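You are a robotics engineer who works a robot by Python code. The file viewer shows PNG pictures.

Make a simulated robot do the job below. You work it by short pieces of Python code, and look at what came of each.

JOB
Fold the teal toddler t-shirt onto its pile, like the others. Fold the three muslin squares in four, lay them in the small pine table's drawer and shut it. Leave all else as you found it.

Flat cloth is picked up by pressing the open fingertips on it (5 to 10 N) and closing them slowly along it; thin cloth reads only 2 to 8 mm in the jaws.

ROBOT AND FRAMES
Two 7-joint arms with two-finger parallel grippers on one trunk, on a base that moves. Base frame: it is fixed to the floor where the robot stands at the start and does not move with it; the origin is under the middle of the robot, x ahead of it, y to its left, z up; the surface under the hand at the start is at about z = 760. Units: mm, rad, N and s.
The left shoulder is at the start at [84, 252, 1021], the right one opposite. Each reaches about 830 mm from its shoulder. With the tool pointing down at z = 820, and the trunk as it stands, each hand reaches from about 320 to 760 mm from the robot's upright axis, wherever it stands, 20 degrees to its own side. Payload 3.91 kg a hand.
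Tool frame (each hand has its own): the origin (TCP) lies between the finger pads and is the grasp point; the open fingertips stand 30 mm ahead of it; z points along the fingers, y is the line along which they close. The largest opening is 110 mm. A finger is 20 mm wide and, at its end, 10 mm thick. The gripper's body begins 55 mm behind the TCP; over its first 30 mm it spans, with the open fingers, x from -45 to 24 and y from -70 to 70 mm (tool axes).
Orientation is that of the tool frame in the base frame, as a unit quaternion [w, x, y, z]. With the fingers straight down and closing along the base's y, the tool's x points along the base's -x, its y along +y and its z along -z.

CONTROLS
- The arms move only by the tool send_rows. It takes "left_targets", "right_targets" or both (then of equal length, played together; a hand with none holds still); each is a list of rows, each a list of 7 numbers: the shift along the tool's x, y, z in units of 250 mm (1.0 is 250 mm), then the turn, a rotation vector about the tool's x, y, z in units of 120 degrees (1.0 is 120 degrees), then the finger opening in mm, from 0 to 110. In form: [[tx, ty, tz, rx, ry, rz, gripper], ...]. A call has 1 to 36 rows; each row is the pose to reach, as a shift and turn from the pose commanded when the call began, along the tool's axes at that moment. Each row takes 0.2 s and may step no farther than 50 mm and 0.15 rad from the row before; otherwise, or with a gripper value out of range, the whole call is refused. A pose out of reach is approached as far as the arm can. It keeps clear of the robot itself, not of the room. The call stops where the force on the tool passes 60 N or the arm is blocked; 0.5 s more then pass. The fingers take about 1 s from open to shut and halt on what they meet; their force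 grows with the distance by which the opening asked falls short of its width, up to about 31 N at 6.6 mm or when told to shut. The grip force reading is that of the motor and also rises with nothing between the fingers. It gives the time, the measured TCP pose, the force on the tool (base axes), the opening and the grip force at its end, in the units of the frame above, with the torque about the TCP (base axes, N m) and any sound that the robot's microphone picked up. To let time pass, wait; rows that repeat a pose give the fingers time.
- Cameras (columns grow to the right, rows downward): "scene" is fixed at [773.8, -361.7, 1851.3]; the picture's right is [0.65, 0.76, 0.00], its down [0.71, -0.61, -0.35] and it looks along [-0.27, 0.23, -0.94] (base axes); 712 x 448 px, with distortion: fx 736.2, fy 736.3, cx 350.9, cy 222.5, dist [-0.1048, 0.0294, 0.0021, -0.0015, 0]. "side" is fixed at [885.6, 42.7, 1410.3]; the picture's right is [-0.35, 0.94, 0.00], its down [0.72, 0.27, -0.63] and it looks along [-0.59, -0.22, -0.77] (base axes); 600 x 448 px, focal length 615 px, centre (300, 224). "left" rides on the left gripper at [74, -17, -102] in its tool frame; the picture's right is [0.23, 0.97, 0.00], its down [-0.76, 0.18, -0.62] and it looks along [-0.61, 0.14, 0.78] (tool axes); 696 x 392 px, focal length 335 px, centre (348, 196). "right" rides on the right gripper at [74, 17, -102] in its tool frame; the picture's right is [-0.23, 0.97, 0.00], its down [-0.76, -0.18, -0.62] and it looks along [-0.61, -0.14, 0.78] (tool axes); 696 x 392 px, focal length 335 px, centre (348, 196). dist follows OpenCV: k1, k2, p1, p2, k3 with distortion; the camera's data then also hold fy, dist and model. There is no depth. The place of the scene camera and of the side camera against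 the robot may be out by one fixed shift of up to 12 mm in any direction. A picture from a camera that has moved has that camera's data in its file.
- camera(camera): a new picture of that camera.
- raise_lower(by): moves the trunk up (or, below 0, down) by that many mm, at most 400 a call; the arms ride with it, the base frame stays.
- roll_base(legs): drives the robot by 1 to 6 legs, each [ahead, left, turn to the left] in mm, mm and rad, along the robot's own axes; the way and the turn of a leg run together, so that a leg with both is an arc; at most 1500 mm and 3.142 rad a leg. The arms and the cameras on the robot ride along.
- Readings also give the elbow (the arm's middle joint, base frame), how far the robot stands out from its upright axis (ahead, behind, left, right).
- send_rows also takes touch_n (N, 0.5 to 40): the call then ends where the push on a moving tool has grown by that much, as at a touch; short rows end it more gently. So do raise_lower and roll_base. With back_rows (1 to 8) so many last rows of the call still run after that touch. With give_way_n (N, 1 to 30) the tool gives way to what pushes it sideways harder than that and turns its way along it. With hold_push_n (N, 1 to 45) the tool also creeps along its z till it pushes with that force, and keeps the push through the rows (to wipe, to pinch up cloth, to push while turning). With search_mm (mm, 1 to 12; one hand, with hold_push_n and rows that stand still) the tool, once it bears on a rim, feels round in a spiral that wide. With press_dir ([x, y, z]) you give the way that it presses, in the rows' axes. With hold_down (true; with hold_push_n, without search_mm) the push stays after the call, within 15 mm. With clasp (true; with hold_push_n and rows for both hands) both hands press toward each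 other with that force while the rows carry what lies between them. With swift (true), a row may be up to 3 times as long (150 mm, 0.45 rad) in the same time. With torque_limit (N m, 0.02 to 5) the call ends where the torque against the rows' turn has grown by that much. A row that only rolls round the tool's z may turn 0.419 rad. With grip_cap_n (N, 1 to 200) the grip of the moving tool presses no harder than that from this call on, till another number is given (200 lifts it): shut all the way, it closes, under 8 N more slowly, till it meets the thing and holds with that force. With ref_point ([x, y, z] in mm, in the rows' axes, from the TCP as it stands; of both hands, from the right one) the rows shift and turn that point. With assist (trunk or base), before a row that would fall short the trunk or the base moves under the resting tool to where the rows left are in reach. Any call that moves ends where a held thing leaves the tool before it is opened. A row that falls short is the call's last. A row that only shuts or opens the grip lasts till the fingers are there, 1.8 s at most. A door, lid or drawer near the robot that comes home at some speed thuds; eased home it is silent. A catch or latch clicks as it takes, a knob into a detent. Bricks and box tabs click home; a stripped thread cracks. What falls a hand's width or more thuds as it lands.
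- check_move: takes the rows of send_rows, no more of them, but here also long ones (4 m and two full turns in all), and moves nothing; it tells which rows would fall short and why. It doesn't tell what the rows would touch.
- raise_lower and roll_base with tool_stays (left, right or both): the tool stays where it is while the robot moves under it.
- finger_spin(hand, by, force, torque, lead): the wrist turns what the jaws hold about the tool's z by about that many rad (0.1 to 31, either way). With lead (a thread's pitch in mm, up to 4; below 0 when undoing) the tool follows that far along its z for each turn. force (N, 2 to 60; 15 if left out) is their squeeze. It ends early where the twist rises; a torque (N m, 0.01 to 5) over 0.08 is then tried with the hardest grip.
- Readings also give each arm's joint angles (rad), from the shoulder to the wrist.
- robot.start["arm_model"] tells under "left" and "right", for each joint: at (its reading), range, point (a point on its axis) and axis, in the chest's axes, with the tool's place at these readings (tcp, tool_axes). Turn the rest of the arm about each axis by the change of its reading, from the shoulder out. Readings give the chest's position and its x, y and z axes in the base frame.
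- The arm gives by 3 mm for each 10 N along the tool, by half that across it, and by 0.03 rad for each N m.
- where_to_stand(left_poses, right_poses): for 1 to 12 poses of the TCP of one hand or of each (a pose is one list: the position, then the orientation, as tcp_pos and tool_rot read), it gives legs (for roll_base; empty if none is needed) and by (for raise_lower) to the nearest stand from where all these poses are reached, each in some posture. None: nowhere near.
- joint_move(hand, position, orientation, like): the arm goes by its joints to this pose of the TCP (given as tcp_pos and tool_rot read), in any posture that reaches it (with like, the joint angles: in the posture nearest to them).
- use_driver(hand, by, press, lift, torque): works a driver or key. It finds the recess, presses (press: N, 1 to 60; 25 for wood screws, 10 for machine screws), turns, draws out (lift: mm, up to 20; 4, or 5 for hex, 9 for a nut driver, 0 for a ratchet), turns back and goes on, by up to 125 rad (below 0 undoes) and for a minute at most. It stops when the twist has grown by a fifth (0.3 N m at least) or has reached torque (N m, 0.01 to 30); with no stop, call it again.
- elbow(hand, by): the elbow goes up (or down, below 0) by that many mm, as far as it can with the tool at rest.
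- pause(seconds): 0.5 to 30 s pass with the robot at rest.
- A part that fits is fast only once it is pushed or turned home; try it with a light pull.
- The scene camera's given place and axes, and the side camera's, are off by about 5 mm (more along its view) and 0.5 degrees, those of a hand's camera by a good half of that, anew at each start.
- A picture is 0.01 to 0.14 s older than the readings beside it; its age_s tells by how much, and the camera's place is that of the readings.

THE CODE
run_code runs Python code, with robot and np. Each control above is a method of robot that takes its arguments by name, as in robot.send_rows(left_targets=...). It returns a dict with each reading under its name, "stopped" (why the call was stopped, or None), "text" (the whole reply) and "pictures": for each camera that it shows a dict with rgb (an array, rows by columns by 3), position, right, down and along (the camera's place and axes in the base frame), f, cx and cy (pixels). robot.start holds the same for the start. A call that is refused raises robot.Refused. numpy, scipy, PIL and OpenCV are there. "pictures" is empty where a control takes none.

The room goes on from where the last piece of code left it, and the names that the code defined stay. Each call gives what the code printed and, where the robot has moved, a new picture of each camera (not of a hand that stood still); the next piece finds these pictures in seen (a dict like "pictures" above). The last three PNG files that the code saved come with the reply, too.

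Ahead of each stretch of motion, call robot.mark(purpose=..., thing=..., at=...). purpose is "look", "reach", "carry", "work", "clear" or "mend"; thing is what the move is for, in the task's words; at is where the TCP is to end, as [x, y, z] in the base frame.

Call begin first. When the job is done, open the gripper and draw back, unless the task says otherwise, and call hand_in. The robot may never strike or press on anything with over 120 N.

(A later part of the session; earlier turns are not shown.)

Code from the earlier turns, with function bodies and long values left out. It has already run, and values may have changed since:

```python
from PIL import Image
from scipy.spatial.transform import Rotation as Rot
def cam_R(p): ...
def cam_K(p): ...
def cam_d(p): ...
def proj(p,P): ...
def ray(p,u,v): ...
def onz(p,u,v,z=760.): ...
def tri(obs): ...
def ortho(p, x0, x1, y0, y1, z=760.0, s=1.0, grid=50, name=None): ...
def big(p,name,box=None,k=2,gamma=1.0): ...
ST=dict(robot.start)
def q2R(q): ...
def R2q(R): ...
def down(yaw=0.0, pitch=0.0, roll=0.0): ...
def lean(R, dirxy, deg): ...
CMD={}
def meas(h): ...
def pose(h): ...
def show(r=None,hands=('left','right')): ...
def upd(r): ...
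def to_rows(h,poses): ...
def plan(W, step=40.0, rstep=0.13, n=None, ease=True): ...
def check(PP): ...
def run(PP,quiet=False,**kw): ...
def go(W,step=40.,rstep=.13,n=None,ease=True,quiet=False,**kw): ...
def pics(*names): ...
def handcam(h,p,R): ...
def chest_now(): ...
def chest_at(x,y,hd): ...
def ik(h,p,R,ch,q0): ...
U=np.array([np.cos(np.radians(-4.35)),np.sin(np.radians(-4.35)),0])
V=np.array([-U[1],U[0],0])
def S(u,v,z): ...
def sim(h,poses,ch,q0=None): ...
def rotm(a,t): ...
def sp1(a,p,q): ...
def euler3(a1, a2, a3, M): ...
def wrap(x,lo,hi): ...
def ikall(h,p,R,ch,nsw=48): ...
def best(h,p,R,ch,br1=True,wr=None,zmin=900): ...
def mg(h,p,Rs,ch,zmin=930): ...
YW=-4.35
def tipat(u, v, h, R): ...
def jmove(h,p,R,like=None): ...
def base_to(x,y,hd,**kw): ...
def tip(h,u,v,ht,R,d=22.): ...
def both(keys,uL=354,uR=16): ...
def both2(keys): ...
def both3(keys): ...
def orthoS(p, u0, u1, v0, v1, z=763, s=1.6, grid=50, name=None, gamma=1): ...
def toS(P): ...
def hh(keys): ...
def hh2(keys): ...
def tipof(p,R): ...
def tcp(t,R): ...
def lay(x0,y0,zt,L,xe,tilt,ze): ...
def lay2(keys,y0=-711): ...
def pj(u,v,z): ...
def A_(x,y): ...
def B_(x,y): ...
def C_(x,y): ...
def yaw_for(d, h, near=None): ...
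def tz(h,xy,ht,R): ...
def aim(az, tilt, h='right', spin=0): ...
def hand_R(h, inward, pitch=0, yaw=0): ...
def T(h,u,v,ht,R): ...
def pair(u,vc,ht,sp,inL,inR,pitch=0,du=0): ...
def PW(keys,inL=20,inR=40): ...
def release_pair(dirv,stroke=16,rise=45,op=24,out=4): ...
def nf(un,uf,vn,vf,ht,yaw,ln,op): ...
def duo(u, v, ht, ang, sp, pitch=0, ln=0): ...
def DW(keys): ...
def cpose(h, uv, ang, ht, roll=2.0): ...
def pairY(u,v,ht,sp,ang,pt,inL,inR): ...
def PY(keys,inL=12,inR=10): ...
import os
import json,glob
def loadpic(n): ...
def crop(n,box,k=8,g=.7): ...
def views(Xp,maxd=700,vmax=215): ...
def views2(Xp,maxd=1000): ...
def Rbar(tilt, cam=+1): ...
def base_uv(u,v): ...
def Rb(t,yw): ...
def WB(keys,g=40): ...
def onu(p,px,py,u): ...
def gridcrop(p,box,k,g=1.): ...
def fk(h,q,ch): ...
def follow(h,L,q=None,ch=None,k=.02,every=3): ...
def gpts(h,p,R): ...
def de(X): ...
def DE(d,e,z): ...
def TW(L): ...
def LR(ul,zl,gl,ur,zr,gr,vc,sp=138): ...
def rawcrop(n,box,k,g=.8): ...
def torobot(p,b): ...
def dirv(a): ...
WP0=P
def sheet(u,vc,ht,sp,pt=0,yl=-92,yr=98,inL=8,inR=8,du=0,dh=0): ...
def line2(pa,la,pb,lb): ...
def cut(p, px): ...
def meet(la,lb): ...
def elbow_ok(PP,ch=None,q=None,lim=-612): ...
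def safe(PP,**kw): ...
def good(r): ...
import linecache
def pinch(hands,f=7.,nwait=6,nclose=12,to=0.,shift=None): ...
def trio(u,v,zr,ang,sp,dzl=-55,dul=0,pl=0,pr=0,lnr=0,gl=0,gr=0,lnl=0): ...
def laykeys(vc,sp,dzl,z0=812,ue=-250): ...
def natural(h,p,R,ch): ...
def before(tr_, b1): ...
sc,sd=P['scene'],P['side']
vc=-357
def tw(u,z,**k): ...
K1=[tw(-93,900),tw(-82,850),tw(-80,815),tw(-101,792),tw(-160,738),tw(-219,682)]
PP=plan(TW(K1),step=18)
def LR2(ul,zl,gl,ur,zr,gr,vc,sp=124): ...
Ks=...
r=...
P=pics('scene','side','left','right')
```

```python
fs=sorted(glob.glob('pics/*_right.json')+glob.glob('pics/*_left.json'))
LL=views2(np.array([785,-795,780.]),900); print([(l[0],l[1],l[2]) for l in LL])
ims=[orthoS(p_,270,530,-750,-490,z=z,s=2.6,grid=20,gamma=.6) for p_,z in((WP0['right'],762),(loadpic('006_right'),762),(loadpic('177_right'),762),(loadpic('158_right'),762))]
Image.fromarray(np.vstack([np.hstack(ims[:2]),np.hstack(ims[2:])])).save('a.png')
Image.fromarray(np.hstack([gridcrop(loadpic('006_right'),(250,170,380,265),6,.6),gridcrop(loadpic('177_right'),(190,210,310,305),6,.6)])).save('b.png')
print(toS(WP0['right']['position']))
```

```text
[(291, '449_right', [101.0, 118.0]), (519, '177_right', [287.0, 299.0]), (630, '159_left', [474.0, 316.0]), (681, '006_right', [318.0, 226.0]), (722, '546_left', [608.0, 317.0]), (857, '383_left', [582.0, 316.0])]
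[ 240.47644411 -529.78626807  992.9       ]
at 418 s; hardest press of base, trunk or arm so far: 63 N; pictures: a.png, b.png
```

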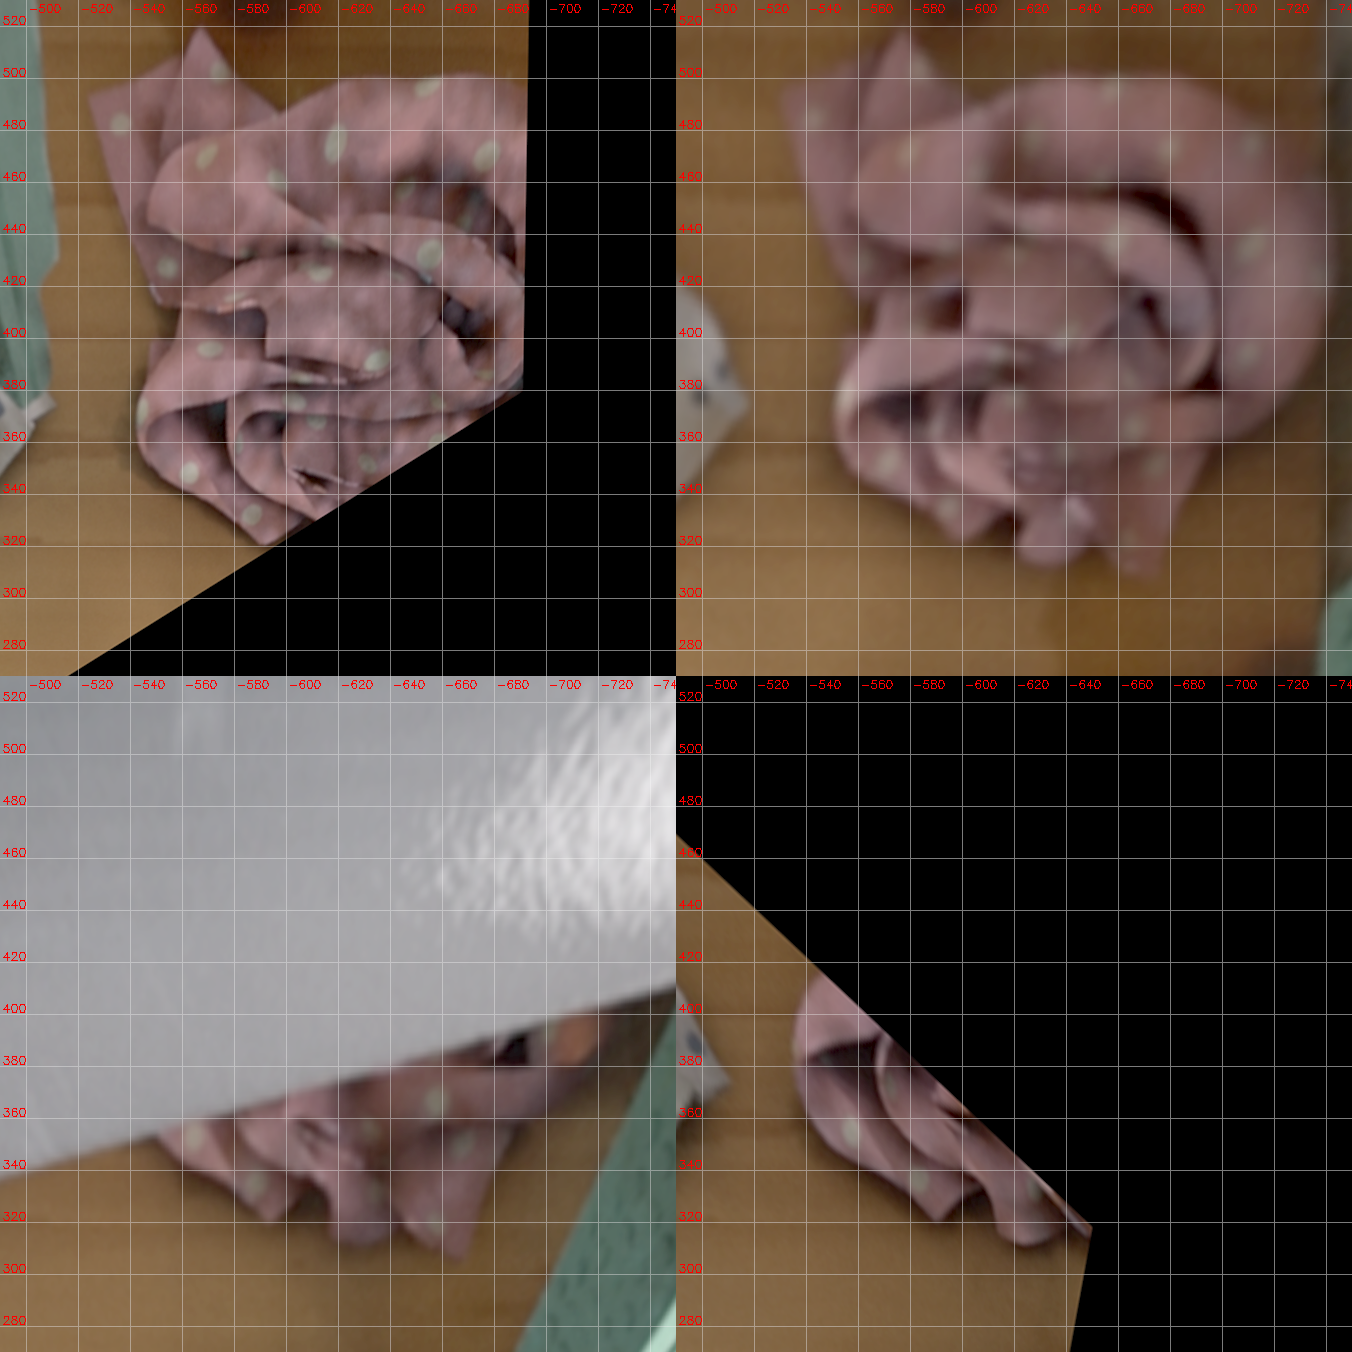

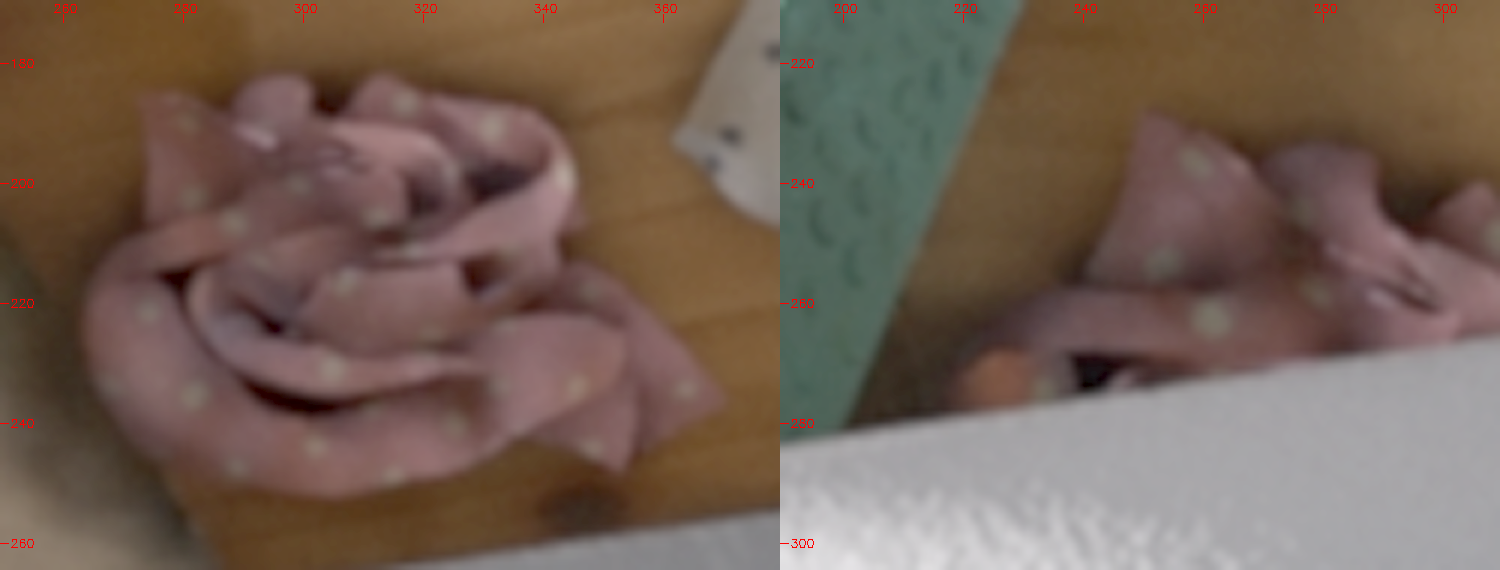

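```python
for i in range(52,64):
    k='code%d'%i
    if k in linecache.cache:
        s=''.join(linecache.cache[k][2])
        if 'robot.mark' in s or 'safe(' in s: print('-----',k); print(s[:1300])
ims=[loadpic(n)['rgb'] for n in ['%s_scene'%n for n in ('196','200','203','208','213','218') if os.path.exists('pics/%s_scene.json'%n)]]
print([f[5:8] for f in sorted(glob.glob('pics/*_scene.json')) if 180<int(f[5:8])<250])
```

```text
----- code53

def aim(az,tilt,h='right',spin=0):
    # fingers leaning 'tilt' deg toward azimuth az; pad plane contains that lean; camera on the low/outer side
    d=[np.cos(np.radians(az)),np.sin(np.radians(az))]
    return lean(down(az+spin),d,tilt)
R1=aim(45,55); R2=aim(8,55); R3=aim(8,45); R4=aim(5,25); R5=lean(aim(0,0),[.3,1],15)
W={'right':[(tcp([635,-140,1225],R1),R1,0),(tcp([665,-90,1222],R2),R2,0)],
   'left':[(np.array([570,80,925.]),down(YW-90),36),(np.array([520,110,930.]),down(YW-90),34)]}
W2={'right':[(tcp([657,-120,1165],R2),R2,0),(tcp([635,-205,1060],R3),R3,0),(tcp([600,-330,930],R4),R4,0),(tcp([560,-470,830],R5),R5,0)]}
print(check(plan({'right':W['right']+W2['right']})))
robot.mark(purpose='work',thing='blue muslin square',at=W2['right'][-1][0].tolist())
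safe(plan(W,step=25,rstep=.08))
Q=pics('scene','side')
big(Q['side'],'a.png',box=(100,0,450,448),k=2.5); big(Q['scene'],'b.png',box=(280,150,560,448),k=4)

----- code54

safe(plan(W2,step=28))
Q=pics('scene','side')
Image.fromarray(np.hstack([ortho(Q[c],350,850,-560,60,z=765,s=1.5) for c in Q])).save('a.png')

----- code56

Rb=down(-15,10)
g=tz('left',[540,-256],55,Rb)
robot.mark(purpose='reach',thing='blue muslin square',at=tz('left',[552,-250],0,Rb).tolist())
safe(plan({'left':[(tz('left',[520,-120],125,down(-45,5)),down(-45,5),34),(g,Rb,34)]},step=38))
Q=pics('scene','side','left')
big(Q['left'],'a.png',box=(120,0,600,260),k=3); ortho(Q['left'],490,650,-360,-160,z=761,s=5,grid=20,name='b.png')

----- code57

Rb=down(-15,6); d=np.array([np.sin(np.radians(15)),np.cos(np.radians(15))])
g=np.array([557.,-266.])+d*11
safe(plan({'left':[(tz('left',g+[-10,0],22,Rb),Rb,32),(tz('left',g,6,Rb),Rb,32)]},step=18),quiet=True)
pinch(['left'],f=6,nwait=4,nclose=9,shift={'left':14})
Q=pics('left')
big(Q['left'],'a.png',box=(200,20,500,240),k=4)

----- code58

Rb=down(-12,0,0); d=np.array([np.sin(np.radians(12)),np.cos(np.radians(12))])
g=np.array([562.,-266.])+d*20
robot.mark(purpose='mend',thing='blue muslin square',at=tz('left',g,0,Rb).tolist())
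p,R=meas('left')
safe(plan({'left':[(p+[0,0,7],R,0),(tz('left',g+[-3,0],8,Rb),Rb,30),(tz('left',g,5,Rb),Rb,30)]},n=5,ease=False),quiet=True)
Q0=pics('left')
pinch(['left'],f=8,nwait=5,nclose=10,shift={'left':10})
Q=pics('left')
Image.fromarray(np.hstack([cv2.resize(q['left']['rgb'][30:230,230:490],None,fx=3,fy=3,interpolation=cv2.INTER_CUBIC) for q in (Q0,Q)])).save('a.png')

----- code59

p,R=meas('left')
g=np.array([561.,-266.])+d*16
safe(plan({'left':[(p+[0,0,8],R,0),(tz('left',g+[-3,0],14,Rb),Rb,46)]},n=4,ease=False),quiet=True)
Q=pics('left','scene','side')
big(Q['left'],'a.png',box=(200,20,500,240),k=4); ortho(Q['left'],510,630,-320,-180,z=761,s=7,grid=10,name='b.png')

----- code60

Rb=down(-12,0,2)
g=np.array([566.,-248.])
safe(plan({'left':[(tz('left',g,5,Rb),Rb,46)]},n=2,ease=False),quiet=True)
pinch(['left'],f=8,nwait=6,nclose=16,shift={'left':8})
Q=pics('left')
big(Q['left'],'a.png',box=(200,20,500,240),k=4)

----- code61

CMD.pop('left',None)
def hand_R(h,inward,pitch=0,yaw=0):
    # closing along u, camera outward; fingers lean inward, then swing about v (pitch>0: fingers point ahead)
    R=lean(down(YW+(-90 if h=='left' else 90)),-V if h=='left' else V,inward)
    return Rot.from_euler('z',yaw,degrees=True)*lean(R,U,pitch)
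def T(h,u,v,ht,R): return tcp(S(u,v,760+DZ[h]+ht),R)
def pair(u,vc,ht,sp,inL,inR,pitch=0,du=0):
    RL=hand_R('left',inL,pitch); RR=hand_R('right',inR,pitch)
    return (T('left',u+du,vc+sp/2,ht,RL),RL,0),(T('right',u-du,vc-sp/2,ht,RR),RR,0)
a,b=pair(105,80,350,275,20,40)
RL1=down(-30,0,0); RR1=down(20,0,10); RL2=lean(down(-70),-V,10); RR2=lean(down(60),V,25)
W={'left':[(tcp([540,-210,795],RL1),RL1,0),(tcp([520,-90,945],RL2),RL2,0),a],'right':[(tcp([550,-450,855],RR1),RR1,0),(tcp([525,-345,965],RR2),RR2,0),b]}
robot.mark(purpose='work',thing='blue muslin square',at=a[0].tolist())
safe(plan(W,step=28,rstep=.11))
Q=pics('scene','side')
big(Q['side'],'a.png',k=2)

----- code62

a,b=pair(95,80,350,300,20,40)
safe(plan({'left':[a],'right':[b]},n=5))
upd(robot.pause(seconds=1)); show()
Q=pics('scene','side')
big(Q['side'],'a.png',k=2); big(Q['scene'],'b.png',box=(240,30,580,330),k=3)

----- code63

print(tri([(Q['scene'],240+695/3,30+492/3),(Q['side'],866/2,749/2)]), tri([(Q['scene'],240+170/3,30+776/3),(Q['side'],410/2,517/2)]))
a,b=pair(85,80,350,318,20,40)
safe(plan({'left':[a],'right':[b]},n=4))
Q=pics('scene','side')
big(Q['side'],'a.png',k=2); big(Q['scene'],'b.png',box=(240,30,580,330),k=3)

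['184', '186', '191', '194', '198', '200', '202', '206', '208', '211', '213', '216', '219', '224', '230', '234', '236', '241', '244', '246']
at 418 s; hardest press of base, trunk or arm so far: 63 N; pictures: none, as the robot has not moved
```

```python
ims=[]
for n in ['194','200','206','211']:
    row=[loadpic(n+'_scene')['rgb']]
    k=n if os.path.exists('pics/%s_side.json'%n) else None
    row.append(loadpic(k+'_side')['rgb'] if k else np.zeros((448,600,3),np.uint8)); ims.append(np.hstack(row))
Image.fromarray(np.vstack(ims)).save('a.png')
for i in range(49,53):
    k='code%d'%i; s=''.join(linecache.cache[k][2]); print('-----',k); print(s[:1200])
```

```text
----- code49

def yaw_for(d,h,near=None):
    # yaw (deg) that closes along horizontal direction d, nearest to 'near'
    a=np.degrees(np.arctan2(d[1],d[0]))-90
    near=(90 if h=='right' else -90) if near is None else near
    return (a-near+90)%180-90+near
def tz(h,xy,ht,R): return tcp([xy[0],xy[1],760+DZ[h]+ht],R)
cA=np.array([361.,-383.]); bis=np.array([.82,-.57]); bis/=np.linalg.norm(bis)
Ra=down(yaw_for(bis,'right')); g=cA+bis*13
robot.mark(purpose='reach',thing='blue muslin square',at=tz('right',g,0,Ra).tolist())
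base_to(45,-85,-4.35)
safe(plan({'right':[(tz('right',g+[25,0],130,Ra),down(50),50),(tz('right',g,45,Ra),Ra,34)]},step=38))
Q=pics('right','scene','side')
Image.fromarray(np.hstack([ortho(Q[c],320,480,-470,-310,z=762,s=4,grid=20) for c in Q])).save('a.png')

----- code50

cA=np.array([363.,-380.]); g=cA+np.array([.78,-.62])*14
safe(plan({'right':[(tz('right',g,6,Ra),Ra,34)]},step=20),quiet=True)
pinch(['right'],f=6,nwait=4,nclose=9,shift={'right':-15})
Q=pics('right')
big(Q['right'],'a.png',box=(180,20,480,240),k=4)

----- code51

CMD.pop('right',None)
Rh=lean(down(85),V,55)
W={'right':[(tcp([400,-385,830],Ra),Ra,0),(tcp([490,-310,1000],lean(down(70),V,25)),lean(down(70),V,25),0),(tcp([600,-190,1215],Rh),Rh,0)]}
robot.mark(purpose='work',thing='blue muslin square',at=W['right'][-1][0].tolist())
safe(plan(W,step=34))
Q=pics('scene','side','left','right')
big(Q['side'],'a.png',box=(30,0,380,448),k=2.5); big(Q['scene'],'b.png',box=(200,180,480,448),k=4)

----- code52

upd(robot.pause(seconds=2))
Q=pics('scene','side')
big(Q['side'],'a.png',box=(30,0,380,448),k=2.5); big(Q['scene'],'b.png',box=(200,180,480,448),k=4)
at 418 s; hardest press of base, trunk or arm so far: 63 N; pictures: a.png
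```

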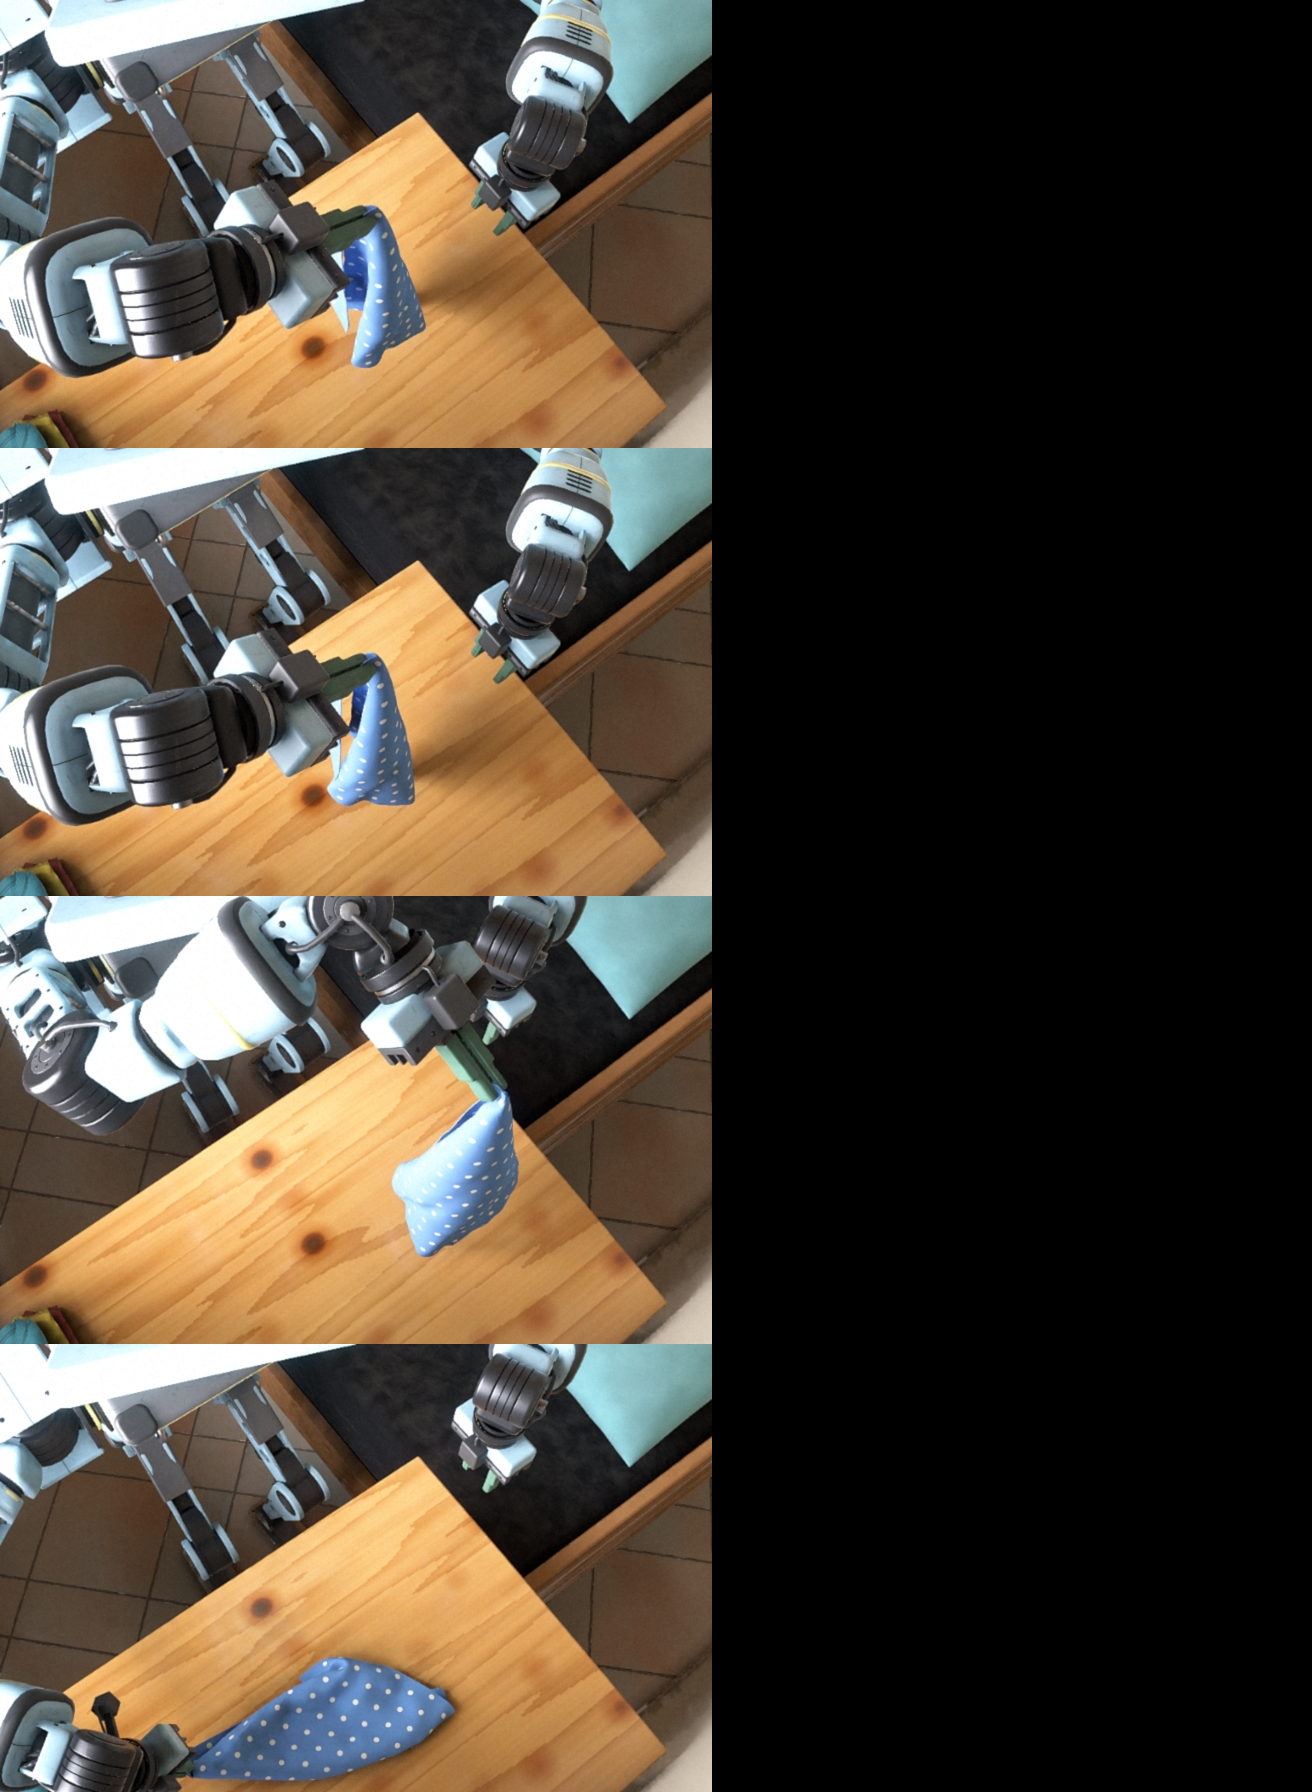

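```python
def relb(X):
    bx,by,bh=ST['robot x, y, heading']; return Rot.from_euler('z',-bh).apply(np.array(X)-[bx,by,0])
def place(Xr,b):
    x,y=base_uv(b[0],b[1]); return Rot.from_euler('z',YW+b[2],degrees=True).apply(Xr)+[x,y,0]
def sill(E): E=toS(E); return round(float(np.hypot(E[1]+705,max(0,E[2]-965))))
er=relb(ST['right_elbow']); print('elbow rel',er.round())
b0=np.array([-575,-40,-32.]); bm=np.array([-455,-75,-8.]); b1=np.array([-358,-160,0.])
for b in [b0,(b0+bm)/2,bm,(bm+b1)/2,b1,(b0+b1)/2]: print(b,toS(place(er,b)).round(),sill(place(er,b)),'tips',toS(place(relb(tipof(*meas('right'))),b)).round())
ch=chest_at(*base_uv(b1[0],b1[1]),YW+b1[2])
p0,R0=meas('right'); p0=place(relb(p0),b1); R0=Rot.from_euler('z',32.6,degrees=True)*R0
dC=dirv(-40)@np.array([U,V]); aC=dirv(50)@np.array([U,V])
Rc=lean(down(YW+50),dirv(-15)@np.array([U,V]),10)
sv=dict(CMD); CMD['right']=(p0,R0)
PP=plan({'right':[(T('right',285,-400,95,down(YW+85)),down(YW+85),34),(T('right',318,-580,75,Rc),Rc,34),(T('right',325,-585,0,Rc),Rc,34)]}); CMD.clear(); CMD.update(sv)
o=follow('right',PP['right'],ch=ch,every=2); print([sill(x[3]) for x in o])
```

```text
elbow rel [ 376. -415. 1017.]
[-575.  -40.  -32.] [-476. -591. 1017.] 125 tips [-204. -433.  822.]
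[-515.   -57.5  -20. ] [-304. -576. 1017.] 139 tips [ -70. -364.  822.]
[-455.  -75.   -8.] [-141. -538. 1017.] 175 tips [  44. -283.  822.]
[-406.5 -117.5   -4. ] [ -61. -557. 1017.] 156 tips [ 106. -290.  822.]
[-358. -160.    0.] [  18. -575. 1017.] 140 tips [ 165. -296.  822.]
[-466.5 -100.   -16. ] [-220. -602. 1017.] 115 tips [  -1. -375.  822.]
0 [2.14, 0.6, -1.47, 1.69, 1.61, -1.62, -0.98] err 0 0.00 elb [19.0, -572.0, 1020.0]
2 [2.18, 0.57, -1.47, 1.46, 1.6, -1.66, -0.94] err 0 0.00 elb [25.0, -562.0, 1032.0]
4 [2.23, 0.55, -1.51, 1.27, 1.6, -1.66, -0.88] err 0 0.00 elb [26.0, -558.0, 1043.0]
6 [2.24, 0.62, -1.53, 1.21, 1.58, -1.64, -0.78] err 0 0.00 elb [16.0, -577.0, 1046.0]
8 [2.23, 0.74, -1.54, 1.16, 1.53, -1.57, -0.72] err 0 0.00 elb [-7.0, -611.0, 1042.0]
10 [2.21, 0.81, -1.54, 1.1, 1.49, -1.5, -0.62] err 0 0.00 elb [-20.0, -628.0, 1036.0]
12 [2.12, 0.8, -1.56, 1.05, 1.46, -1.38, -0.6] err 0 0.00 elb [-18.0, -625.0, 1012.0]
13 [2.08, 0.78, -1.56, 1.03, 1.46, -1.34, -0.61] err 0 0.00 elb [-16.0, -622.0, 1002.0]
[144, 151, 158, 164, 166, 165, 151, 135, 121, 111, 104, 100, 93, 91]
at 418 s; hardest press of base, trunk or arm so far: 63 N; pictures: none, as the robot has not moved
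```

```python
for b1 in ([-358,-160,0.],[-358,-130,0.],[-362,-110,4.],[-365,-80,8.],[-358,-140,-6.]):
    ch=chest_at(*base_uv(b1[0],b1[1]),YW+b1[2])
    for tl_ in (0,4,8):
        Rc=lean(down(YW+50),dirv(-20)@np.array([U,V]),tl_)
        a=natural('right',T('right',325,-585,0,Rc),Rc,ch); b=natural('right',T('right',318,-578,70,Rc),Rc,ch)
        print(b1,tl_,a,None if a is None else sill(S(*a[2])),b)
```

```text
[-358, -160, 0.0] 0 (0.5, 0.61, [17, -574, 1001]) 136 (0.41, 0.66, [10, -587, 1041])
[-358, -160, 0.0] 4 (0.57, 0.69, [3, -596, 1002]) 115 (0.48, 0.72, [-3, -606, 1043])
[-358, -160, 0.0] 8 (0.63, 0.75, [-9, -613, 1003]) 100 (0.55, 0.78, [-15, -621, 1045])
[-358, -130, 0.0] 0 (0.49, 0.59, [21, -537, 1006]) 173 (0.4, 0.65, [10, -557, 1039])
[-358, -130, 0.0] 4 (0.61, 0.69, [4, -566, 1011]) 146 (0.47, 0.73, [-5, -579, 1041])
[-358, -130, 0.0] 8 (0.63, 0.76, [-11, -586, 1000]) 124 (0.54, 0.8, [-18, -595, 1042])
[-362, -110, 4.0] 0 (0.52, 0.73, [22, -532, 1006]) 178 (0.39, 0.79, [11, -549, 1036])
[-362, -110, 4.0] 4 (0.6, 0.82, [4, -558, 1009]) 153 (0.46, 0.87, [-5, -569, 1037])
[-362, -110, 4.0] 8 (0.68, 0.89, [-10, -575, 1012]) 138 (0.53, 0.93, [-19, -584, 1038])
[-365, -80, 8.0] 0 (0.5, 0.84, [28, -506, 1003]) 203 (0.38, 0.91, [15, -525, 1033])
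[-365, -80, 8.0] 4 (0.59, 0.94, [7, -533, 1006]) 177 (0.45, 0.99, [-3, -545, 1033])
[-365, -80, 8.0] 8 (0.67, 1.02, [-10, -551, 1008]) 160 (0.51, 1.06, [-19, -561, 1033])
[-358, -140, -6.0] 0 None None None
[-358, -140, -6.0] 4 (0.39, 0.39, [7, -528, 1001]) 181 (0.48, 0.48, [-4, -553, 1041])
[-358, -140, -6.0] 8 (0.64, 0.52, [-11, -565, 1001]) 145 (0.55, 0.56, [-19, -578, 1043])
at 418 s; hardest press of base, trunk or arm so far: 63 N; pictures: none, as the robot has not moved
```

```python
def safe(PP,**kw):
    c=check(PP)
    if 'every row is in reach' not in c:
        print('NOT RUN:',c); return None
    if 'right' in PP:
        o=follow('right',PP['right'],every=0); m=min(sill(x[3]) for x in o)
        if m<105 or min(toS(x[3])[1] for x in o)<-640: print('NOT RUN: elbow near sill',m); return None
    r=run(PP,**kw)
    if r['stopped'] and kw.get('quiet'): print('STOPPED',r['stopped'],[l for l in r['text'].split('\n') if 'stop' in l or 'leant' in l])
    return r
Rc=down(YW+50); pc=T('right',322,-580,72,Rc)
robot.mark(purpose='reach',thing='pink muslin square',at=[float(x) for x in pc-[0,0,72]])
r=base_to(*base_uv(-362,-110),YW+4); print(toS(tipof(*meas('left'))),toS(tipof(*meas('right'))))
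if good(r):
    RLp=down(YW-90)
    PP=plan({'right':[(T('right',290,-400,98,down(YW+85)),down(YW+85),34),(T('right',318,-520,92,down(YW+58)),down(YW+58),34),(pc,Rc,34)],
             'left':[(T('left',100,0,95,down(YW-68)),down(YW-68),38),(T('left',102,70,105,down(YW-82)),down(YW-82),38),(T('left',102,100,110,RLp),RLp,38)]},step=38)
    r=safe(PP); print(sill(np.array(ST['right_elbow'])))
P=pics('right'); PK0=P['right']
big(PK0,'a.png',(60,0,560,280),k=2.6,gamma=.6); orthoS(PK0,280,420,-680,-520,z=762,s=6,grid=10,gamma=.6,name='b.png')
```

```text
t 420.1 stopped: None base [47.2, -224.4, -0.011] out [590.0, 320.0, 360.0, 490.0] chest [114.8, -225.0, 1036.5]
  left pos [498.7, -226.2, 867.6] z [ 0.03 -0.04 -1.  ] y [0.85 0.53 0.  ] F [0.1, -0.2, -0.4] w 37.4 g 0.1 elb [457.1, 87.0, 1077.0] q [2.34, 0.28, -1.66, 1.83, 1.69, -1.45, 0.54]
  right pos [569.1, -370.5, 851.7] z [-0.04  0.06 -1.  ] y [-0.85 -0.53 -0.  ] F [0.5, 0.0, 0.3] w 33.5 g 0.1 elb [418.0, -645.9, 1017.1] q [2.13, 0.61, -1.47, 1.75, 1.61, -1.61, -0.99]
   hardest press of base, trunk or arm so far: 63 N | stops so far: 1
[ 88.58405708 -76.42014227 837.63633888] [ 167.59664081 -212.13294635  821.77137469]
t 423.1 stopped: None base [47.4, -224.5, -0.011] out [710.0, 320.0, 510.0, 580.0] chest [114.6, -225.1, 1037.5]
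  right pos [694.0, -746.8, 862.0] z [ 0.  0. -1.] y [-0.72  0.7  -0.  ] F [0.7, -0.3, 0.5] w 33.5 g 0.1 elb [391.8, -684.1, 1031.9] q [2.18, 0.75, -1.47, 0.65, 1.49, -1.64, -0.9]
  left pos [526.3, -52.2, 903.3] z [-0. -0. -1.] y [ 1.   -0.08  0.  ] F [-0.1, -0.3, -0.4] w 37.4 g 0.0 elb [394.9, 228.1, 1075.1] q [2.36, 0.74, -1.59, 1.96, 1.74, -1.61, -0.42]
   left joints allow a turn about the tool's z of: [2.618, -3.491] | right joints allow a turn about the tool's z of: [3.84, -2.094] | hardest press of base, trunk or arm so far: 63 N | stops so far: 1
178
at 423 s; hardest press of base, trunk or arm so far: 63 N; pictures: scene, right, left, side, a.png, b.png
```

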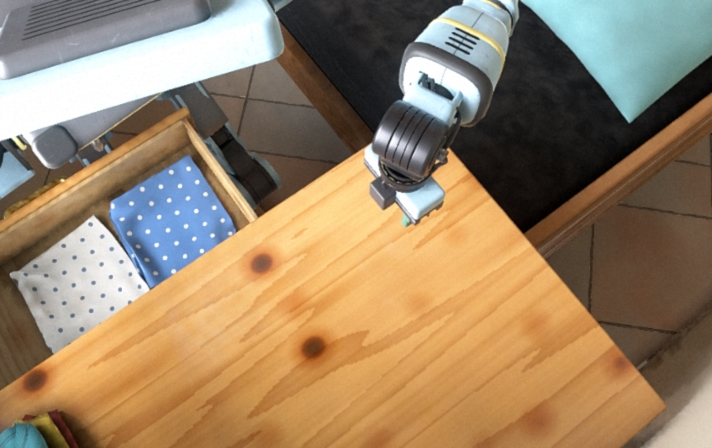

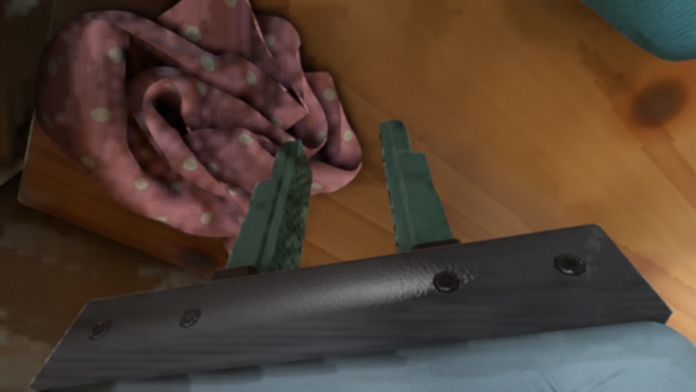

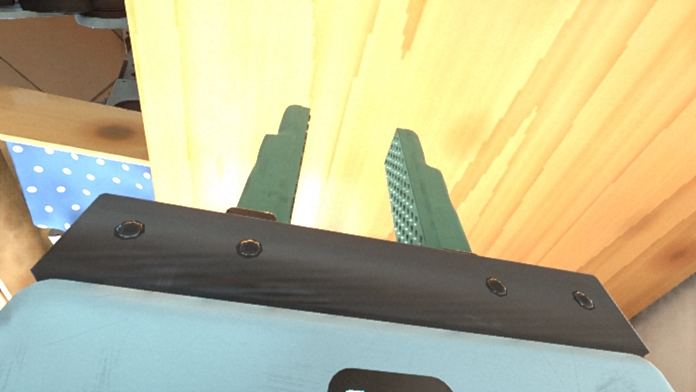

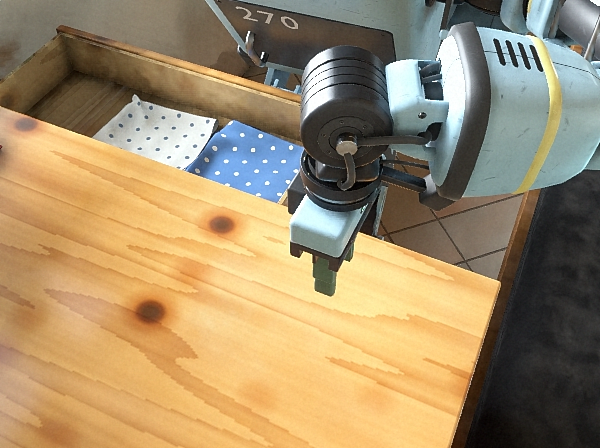

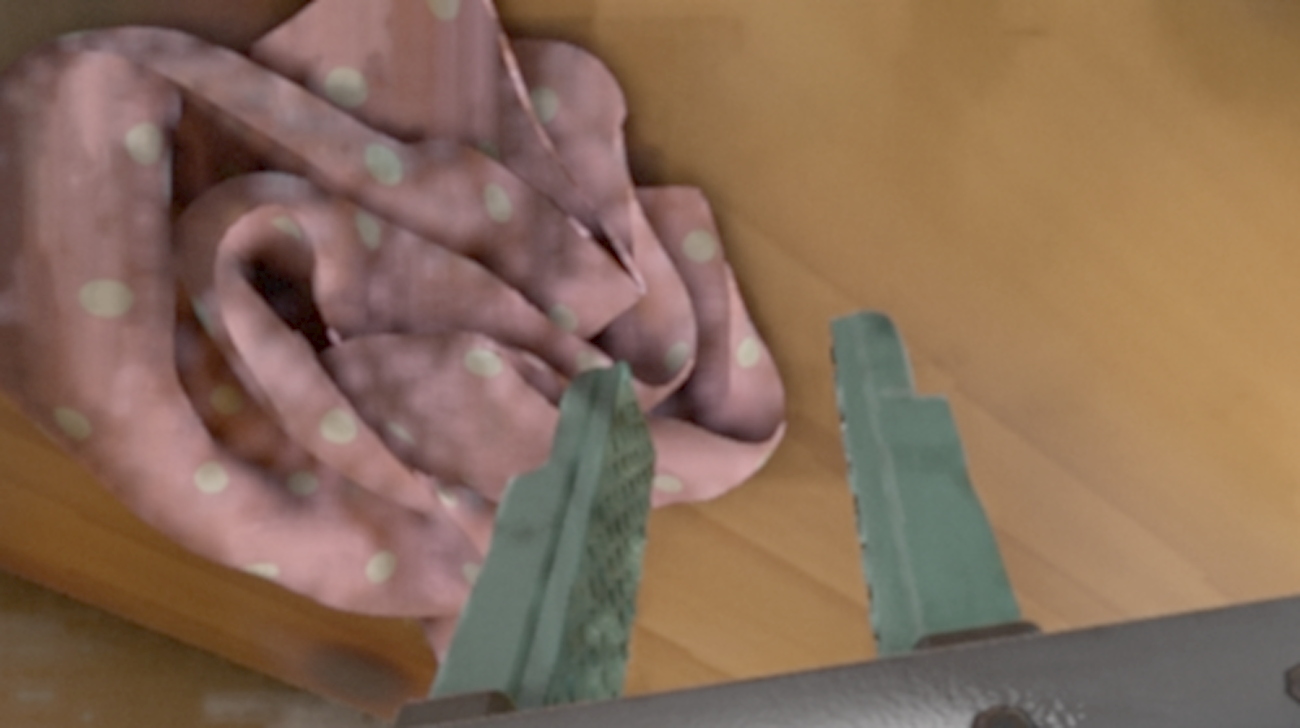

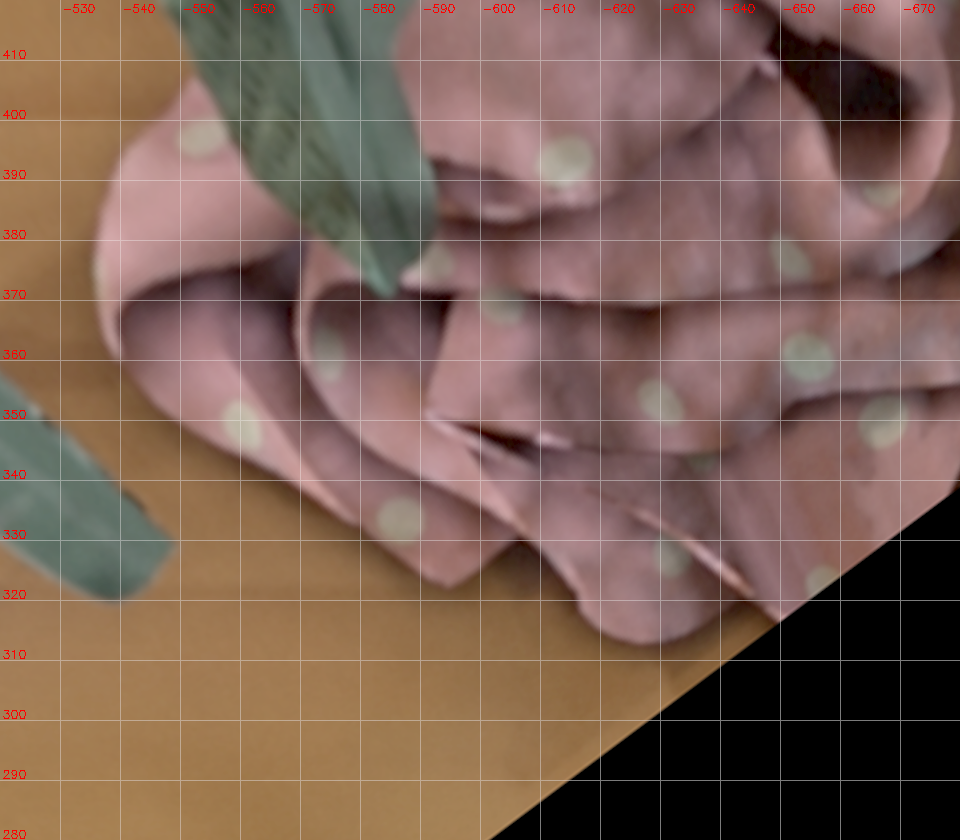

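```python
v1=WP0['right']; v2=PK0; v3=loadpic('158_right'); v4=loadpic('006_right')
def f2(x,y): return (60+x/2.6,y/2.6)
for nm,obs in[('dot tip',[(v1,781/4,108/4),(v2,*f2(698,245))]),('dot wall',[(v1,896/4,278/4),(v2,*f2(748,350))]),('dot far wall',[(v1,768/4,478/4),(v2,*f2(667,484))]),('tip',[(v1,772/4,17/4),(v2,*f2(699,187))]),('loop top',[(v1,975/4,370/4),(v2,*f2(783,425))]),('dot 2nd loop',[(v1,765/4,275/4),(v2,*f2(677,355))]),('top corner',[(v1,660/4,160/4),(v2,*f2(644,292))])]:
    X,e=tri(obs); print(nm,toS(X).round(),e)
Image.fromarray(np.hstack([gridcrop(v2,(270,40,380,210),5,.6),gridcrop(v1,(150,0,260,170),5,.6),gridcrop(v3,(0,30,110,200),5,.6)])).save('a.png')
fl=[l[1] for l in LL if l[1].endswith('left')]
Image.fromarray(gridcrop(loadpic('546_left'),(580,255,696,350),8,.8)).save('b.png')
```

```text
dot tip [ 333. -587.  761.] [array([-0.3,  0.9]), array([ 0.4, -0.8])]
dot wall [ 346. -562.  766.] [array([-0.2,  0.5]), array([ 0.3, -0.5])]
dot far wall [ 375. -565.  794.] [array([-0.4,  0.8]), array([ 0.4, -0.8])]
tip [ 323. -594.  754.] [array([-0.3,  1. ]), array([ 0.5, -1. ])]
loop top [ 353. -545.  774.] [array([-1.5,  3.2]), array([ 1.9, -3. ])]
dot 2nd loop [ 353. -578.  777.] [array([-0.5,  1.2]), array([ 0.7, -1.2])]
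top corner [ 341. -595.  783.] [array([-0.5,  1.3]), array([ 0.7, -1.2])]
at 423 s; hardest press of base, trunk or arm so far: 63 N; pictures: a.png, b.png
```

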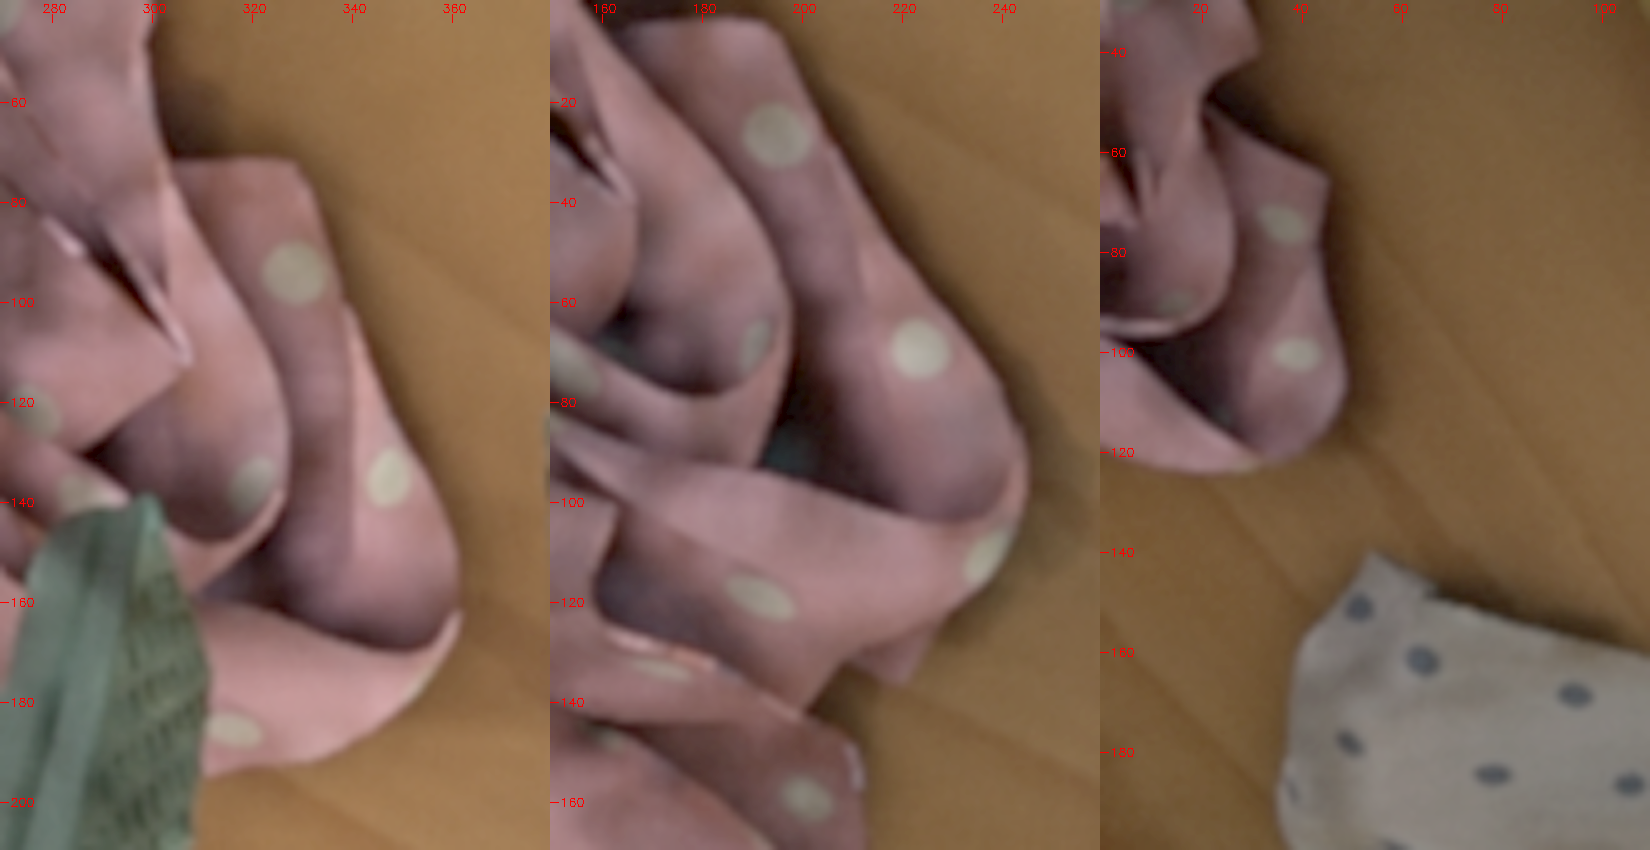

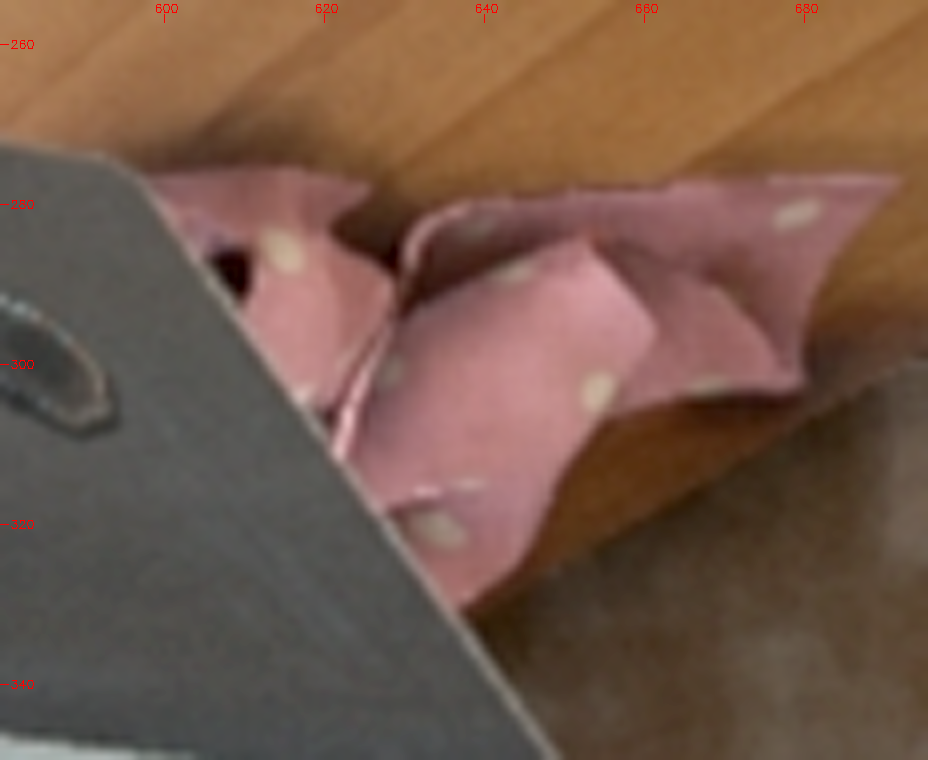

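```python
Rg=lean(down(YW+76),dirv(-17)@np.array([U,V]),9)
pg=T('right',366,-556,9,Rg)
robot.mark(purpose='reach',thing='pink muslin square',at=[float(x) for x in pg])
PP=plan({'right':[(T('right',358,-558,58,Rg),Rg,56),(pg,Rg,56)]},step=18,rstep=.12)
PP['right']+=[(pg,Rg,0)]
r=safe(PP)
print(sill(np.array(ST['right_elbow'])))
if good(r) and r['right_width']>1.2:
    Rg2=lean(down(YW+88),U,6); Rg3=down(YW+110)
    robot.mark(purpose='carry',thing='pink muslin square',at=[float(x) for x in T('right',105,-140,22,Rg3)])
    PP=plan({'right':[(T('right',364,-530,20,Rg),Rg,0),(T('right',345,-350,22,Rg2),Rg2,0),(T('right',235,-225,22,Rg3),Rg3,0),(T('right',105,-140,22,Rg3),Rg3,0)]},step=28)
    r=safe(PP)
P=pics('scene','side','right','left')
Image.fromarray(np.hstack([orthoS(P[c],40,440,-450,-30,z=764,s=1.9) for c in('scene','side')])).save('a.png')
```

```text
t 430.2 stopped: None base [47.4, -224.5, -0.011] out [740.0, 320.0, 510.0, 580.0] chest [114.8, -224.8, 1035.9]
  right pos [736.2, -724.7, 799.5] z [ 0.15 -0.06 -0.99] y [-0.94  0.31 -0.16] F [0.9, 0.0, 3.0] w 4.8 g 7.3 elb [403.9, -668.0, 1002.9] q [2.09, 0.69, -1.51, 0.64, 1.48, -1.37, -1.3]
   right joints allow a turn about the tool's z of: [4.189, -1.571] | hardest press of base, trunk or arm so far: 63 N | stops so far: 1
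186
t 435.7 stopped: None base [47.4, -224.5, -0.011] out [540.0, 320.0, 510.0, 420.0] chest [114.7, -225.2, 1036.6]
  right pos [510.5, -291.7, 812.2] z [-0.  0. -1.] y [-0.96 -0.27 -0.  ] F [0.8, 0.0, 0.3] w 2.7 g 31.5 elb [442.0, -593.2, 997.9] q [2.08, 0.44, -1.54, 1.89, 1.49, -1.59, -0.4]
   right joints allow a turn about the tool's z of: [3.491, -2.618] | hardest press of base, trunk or arm so far: 63 N | stops so far: 1
at 436 s; hardest press of base, trunk or arm so far: 63 N; pictures: scene, right, side, a.png
```

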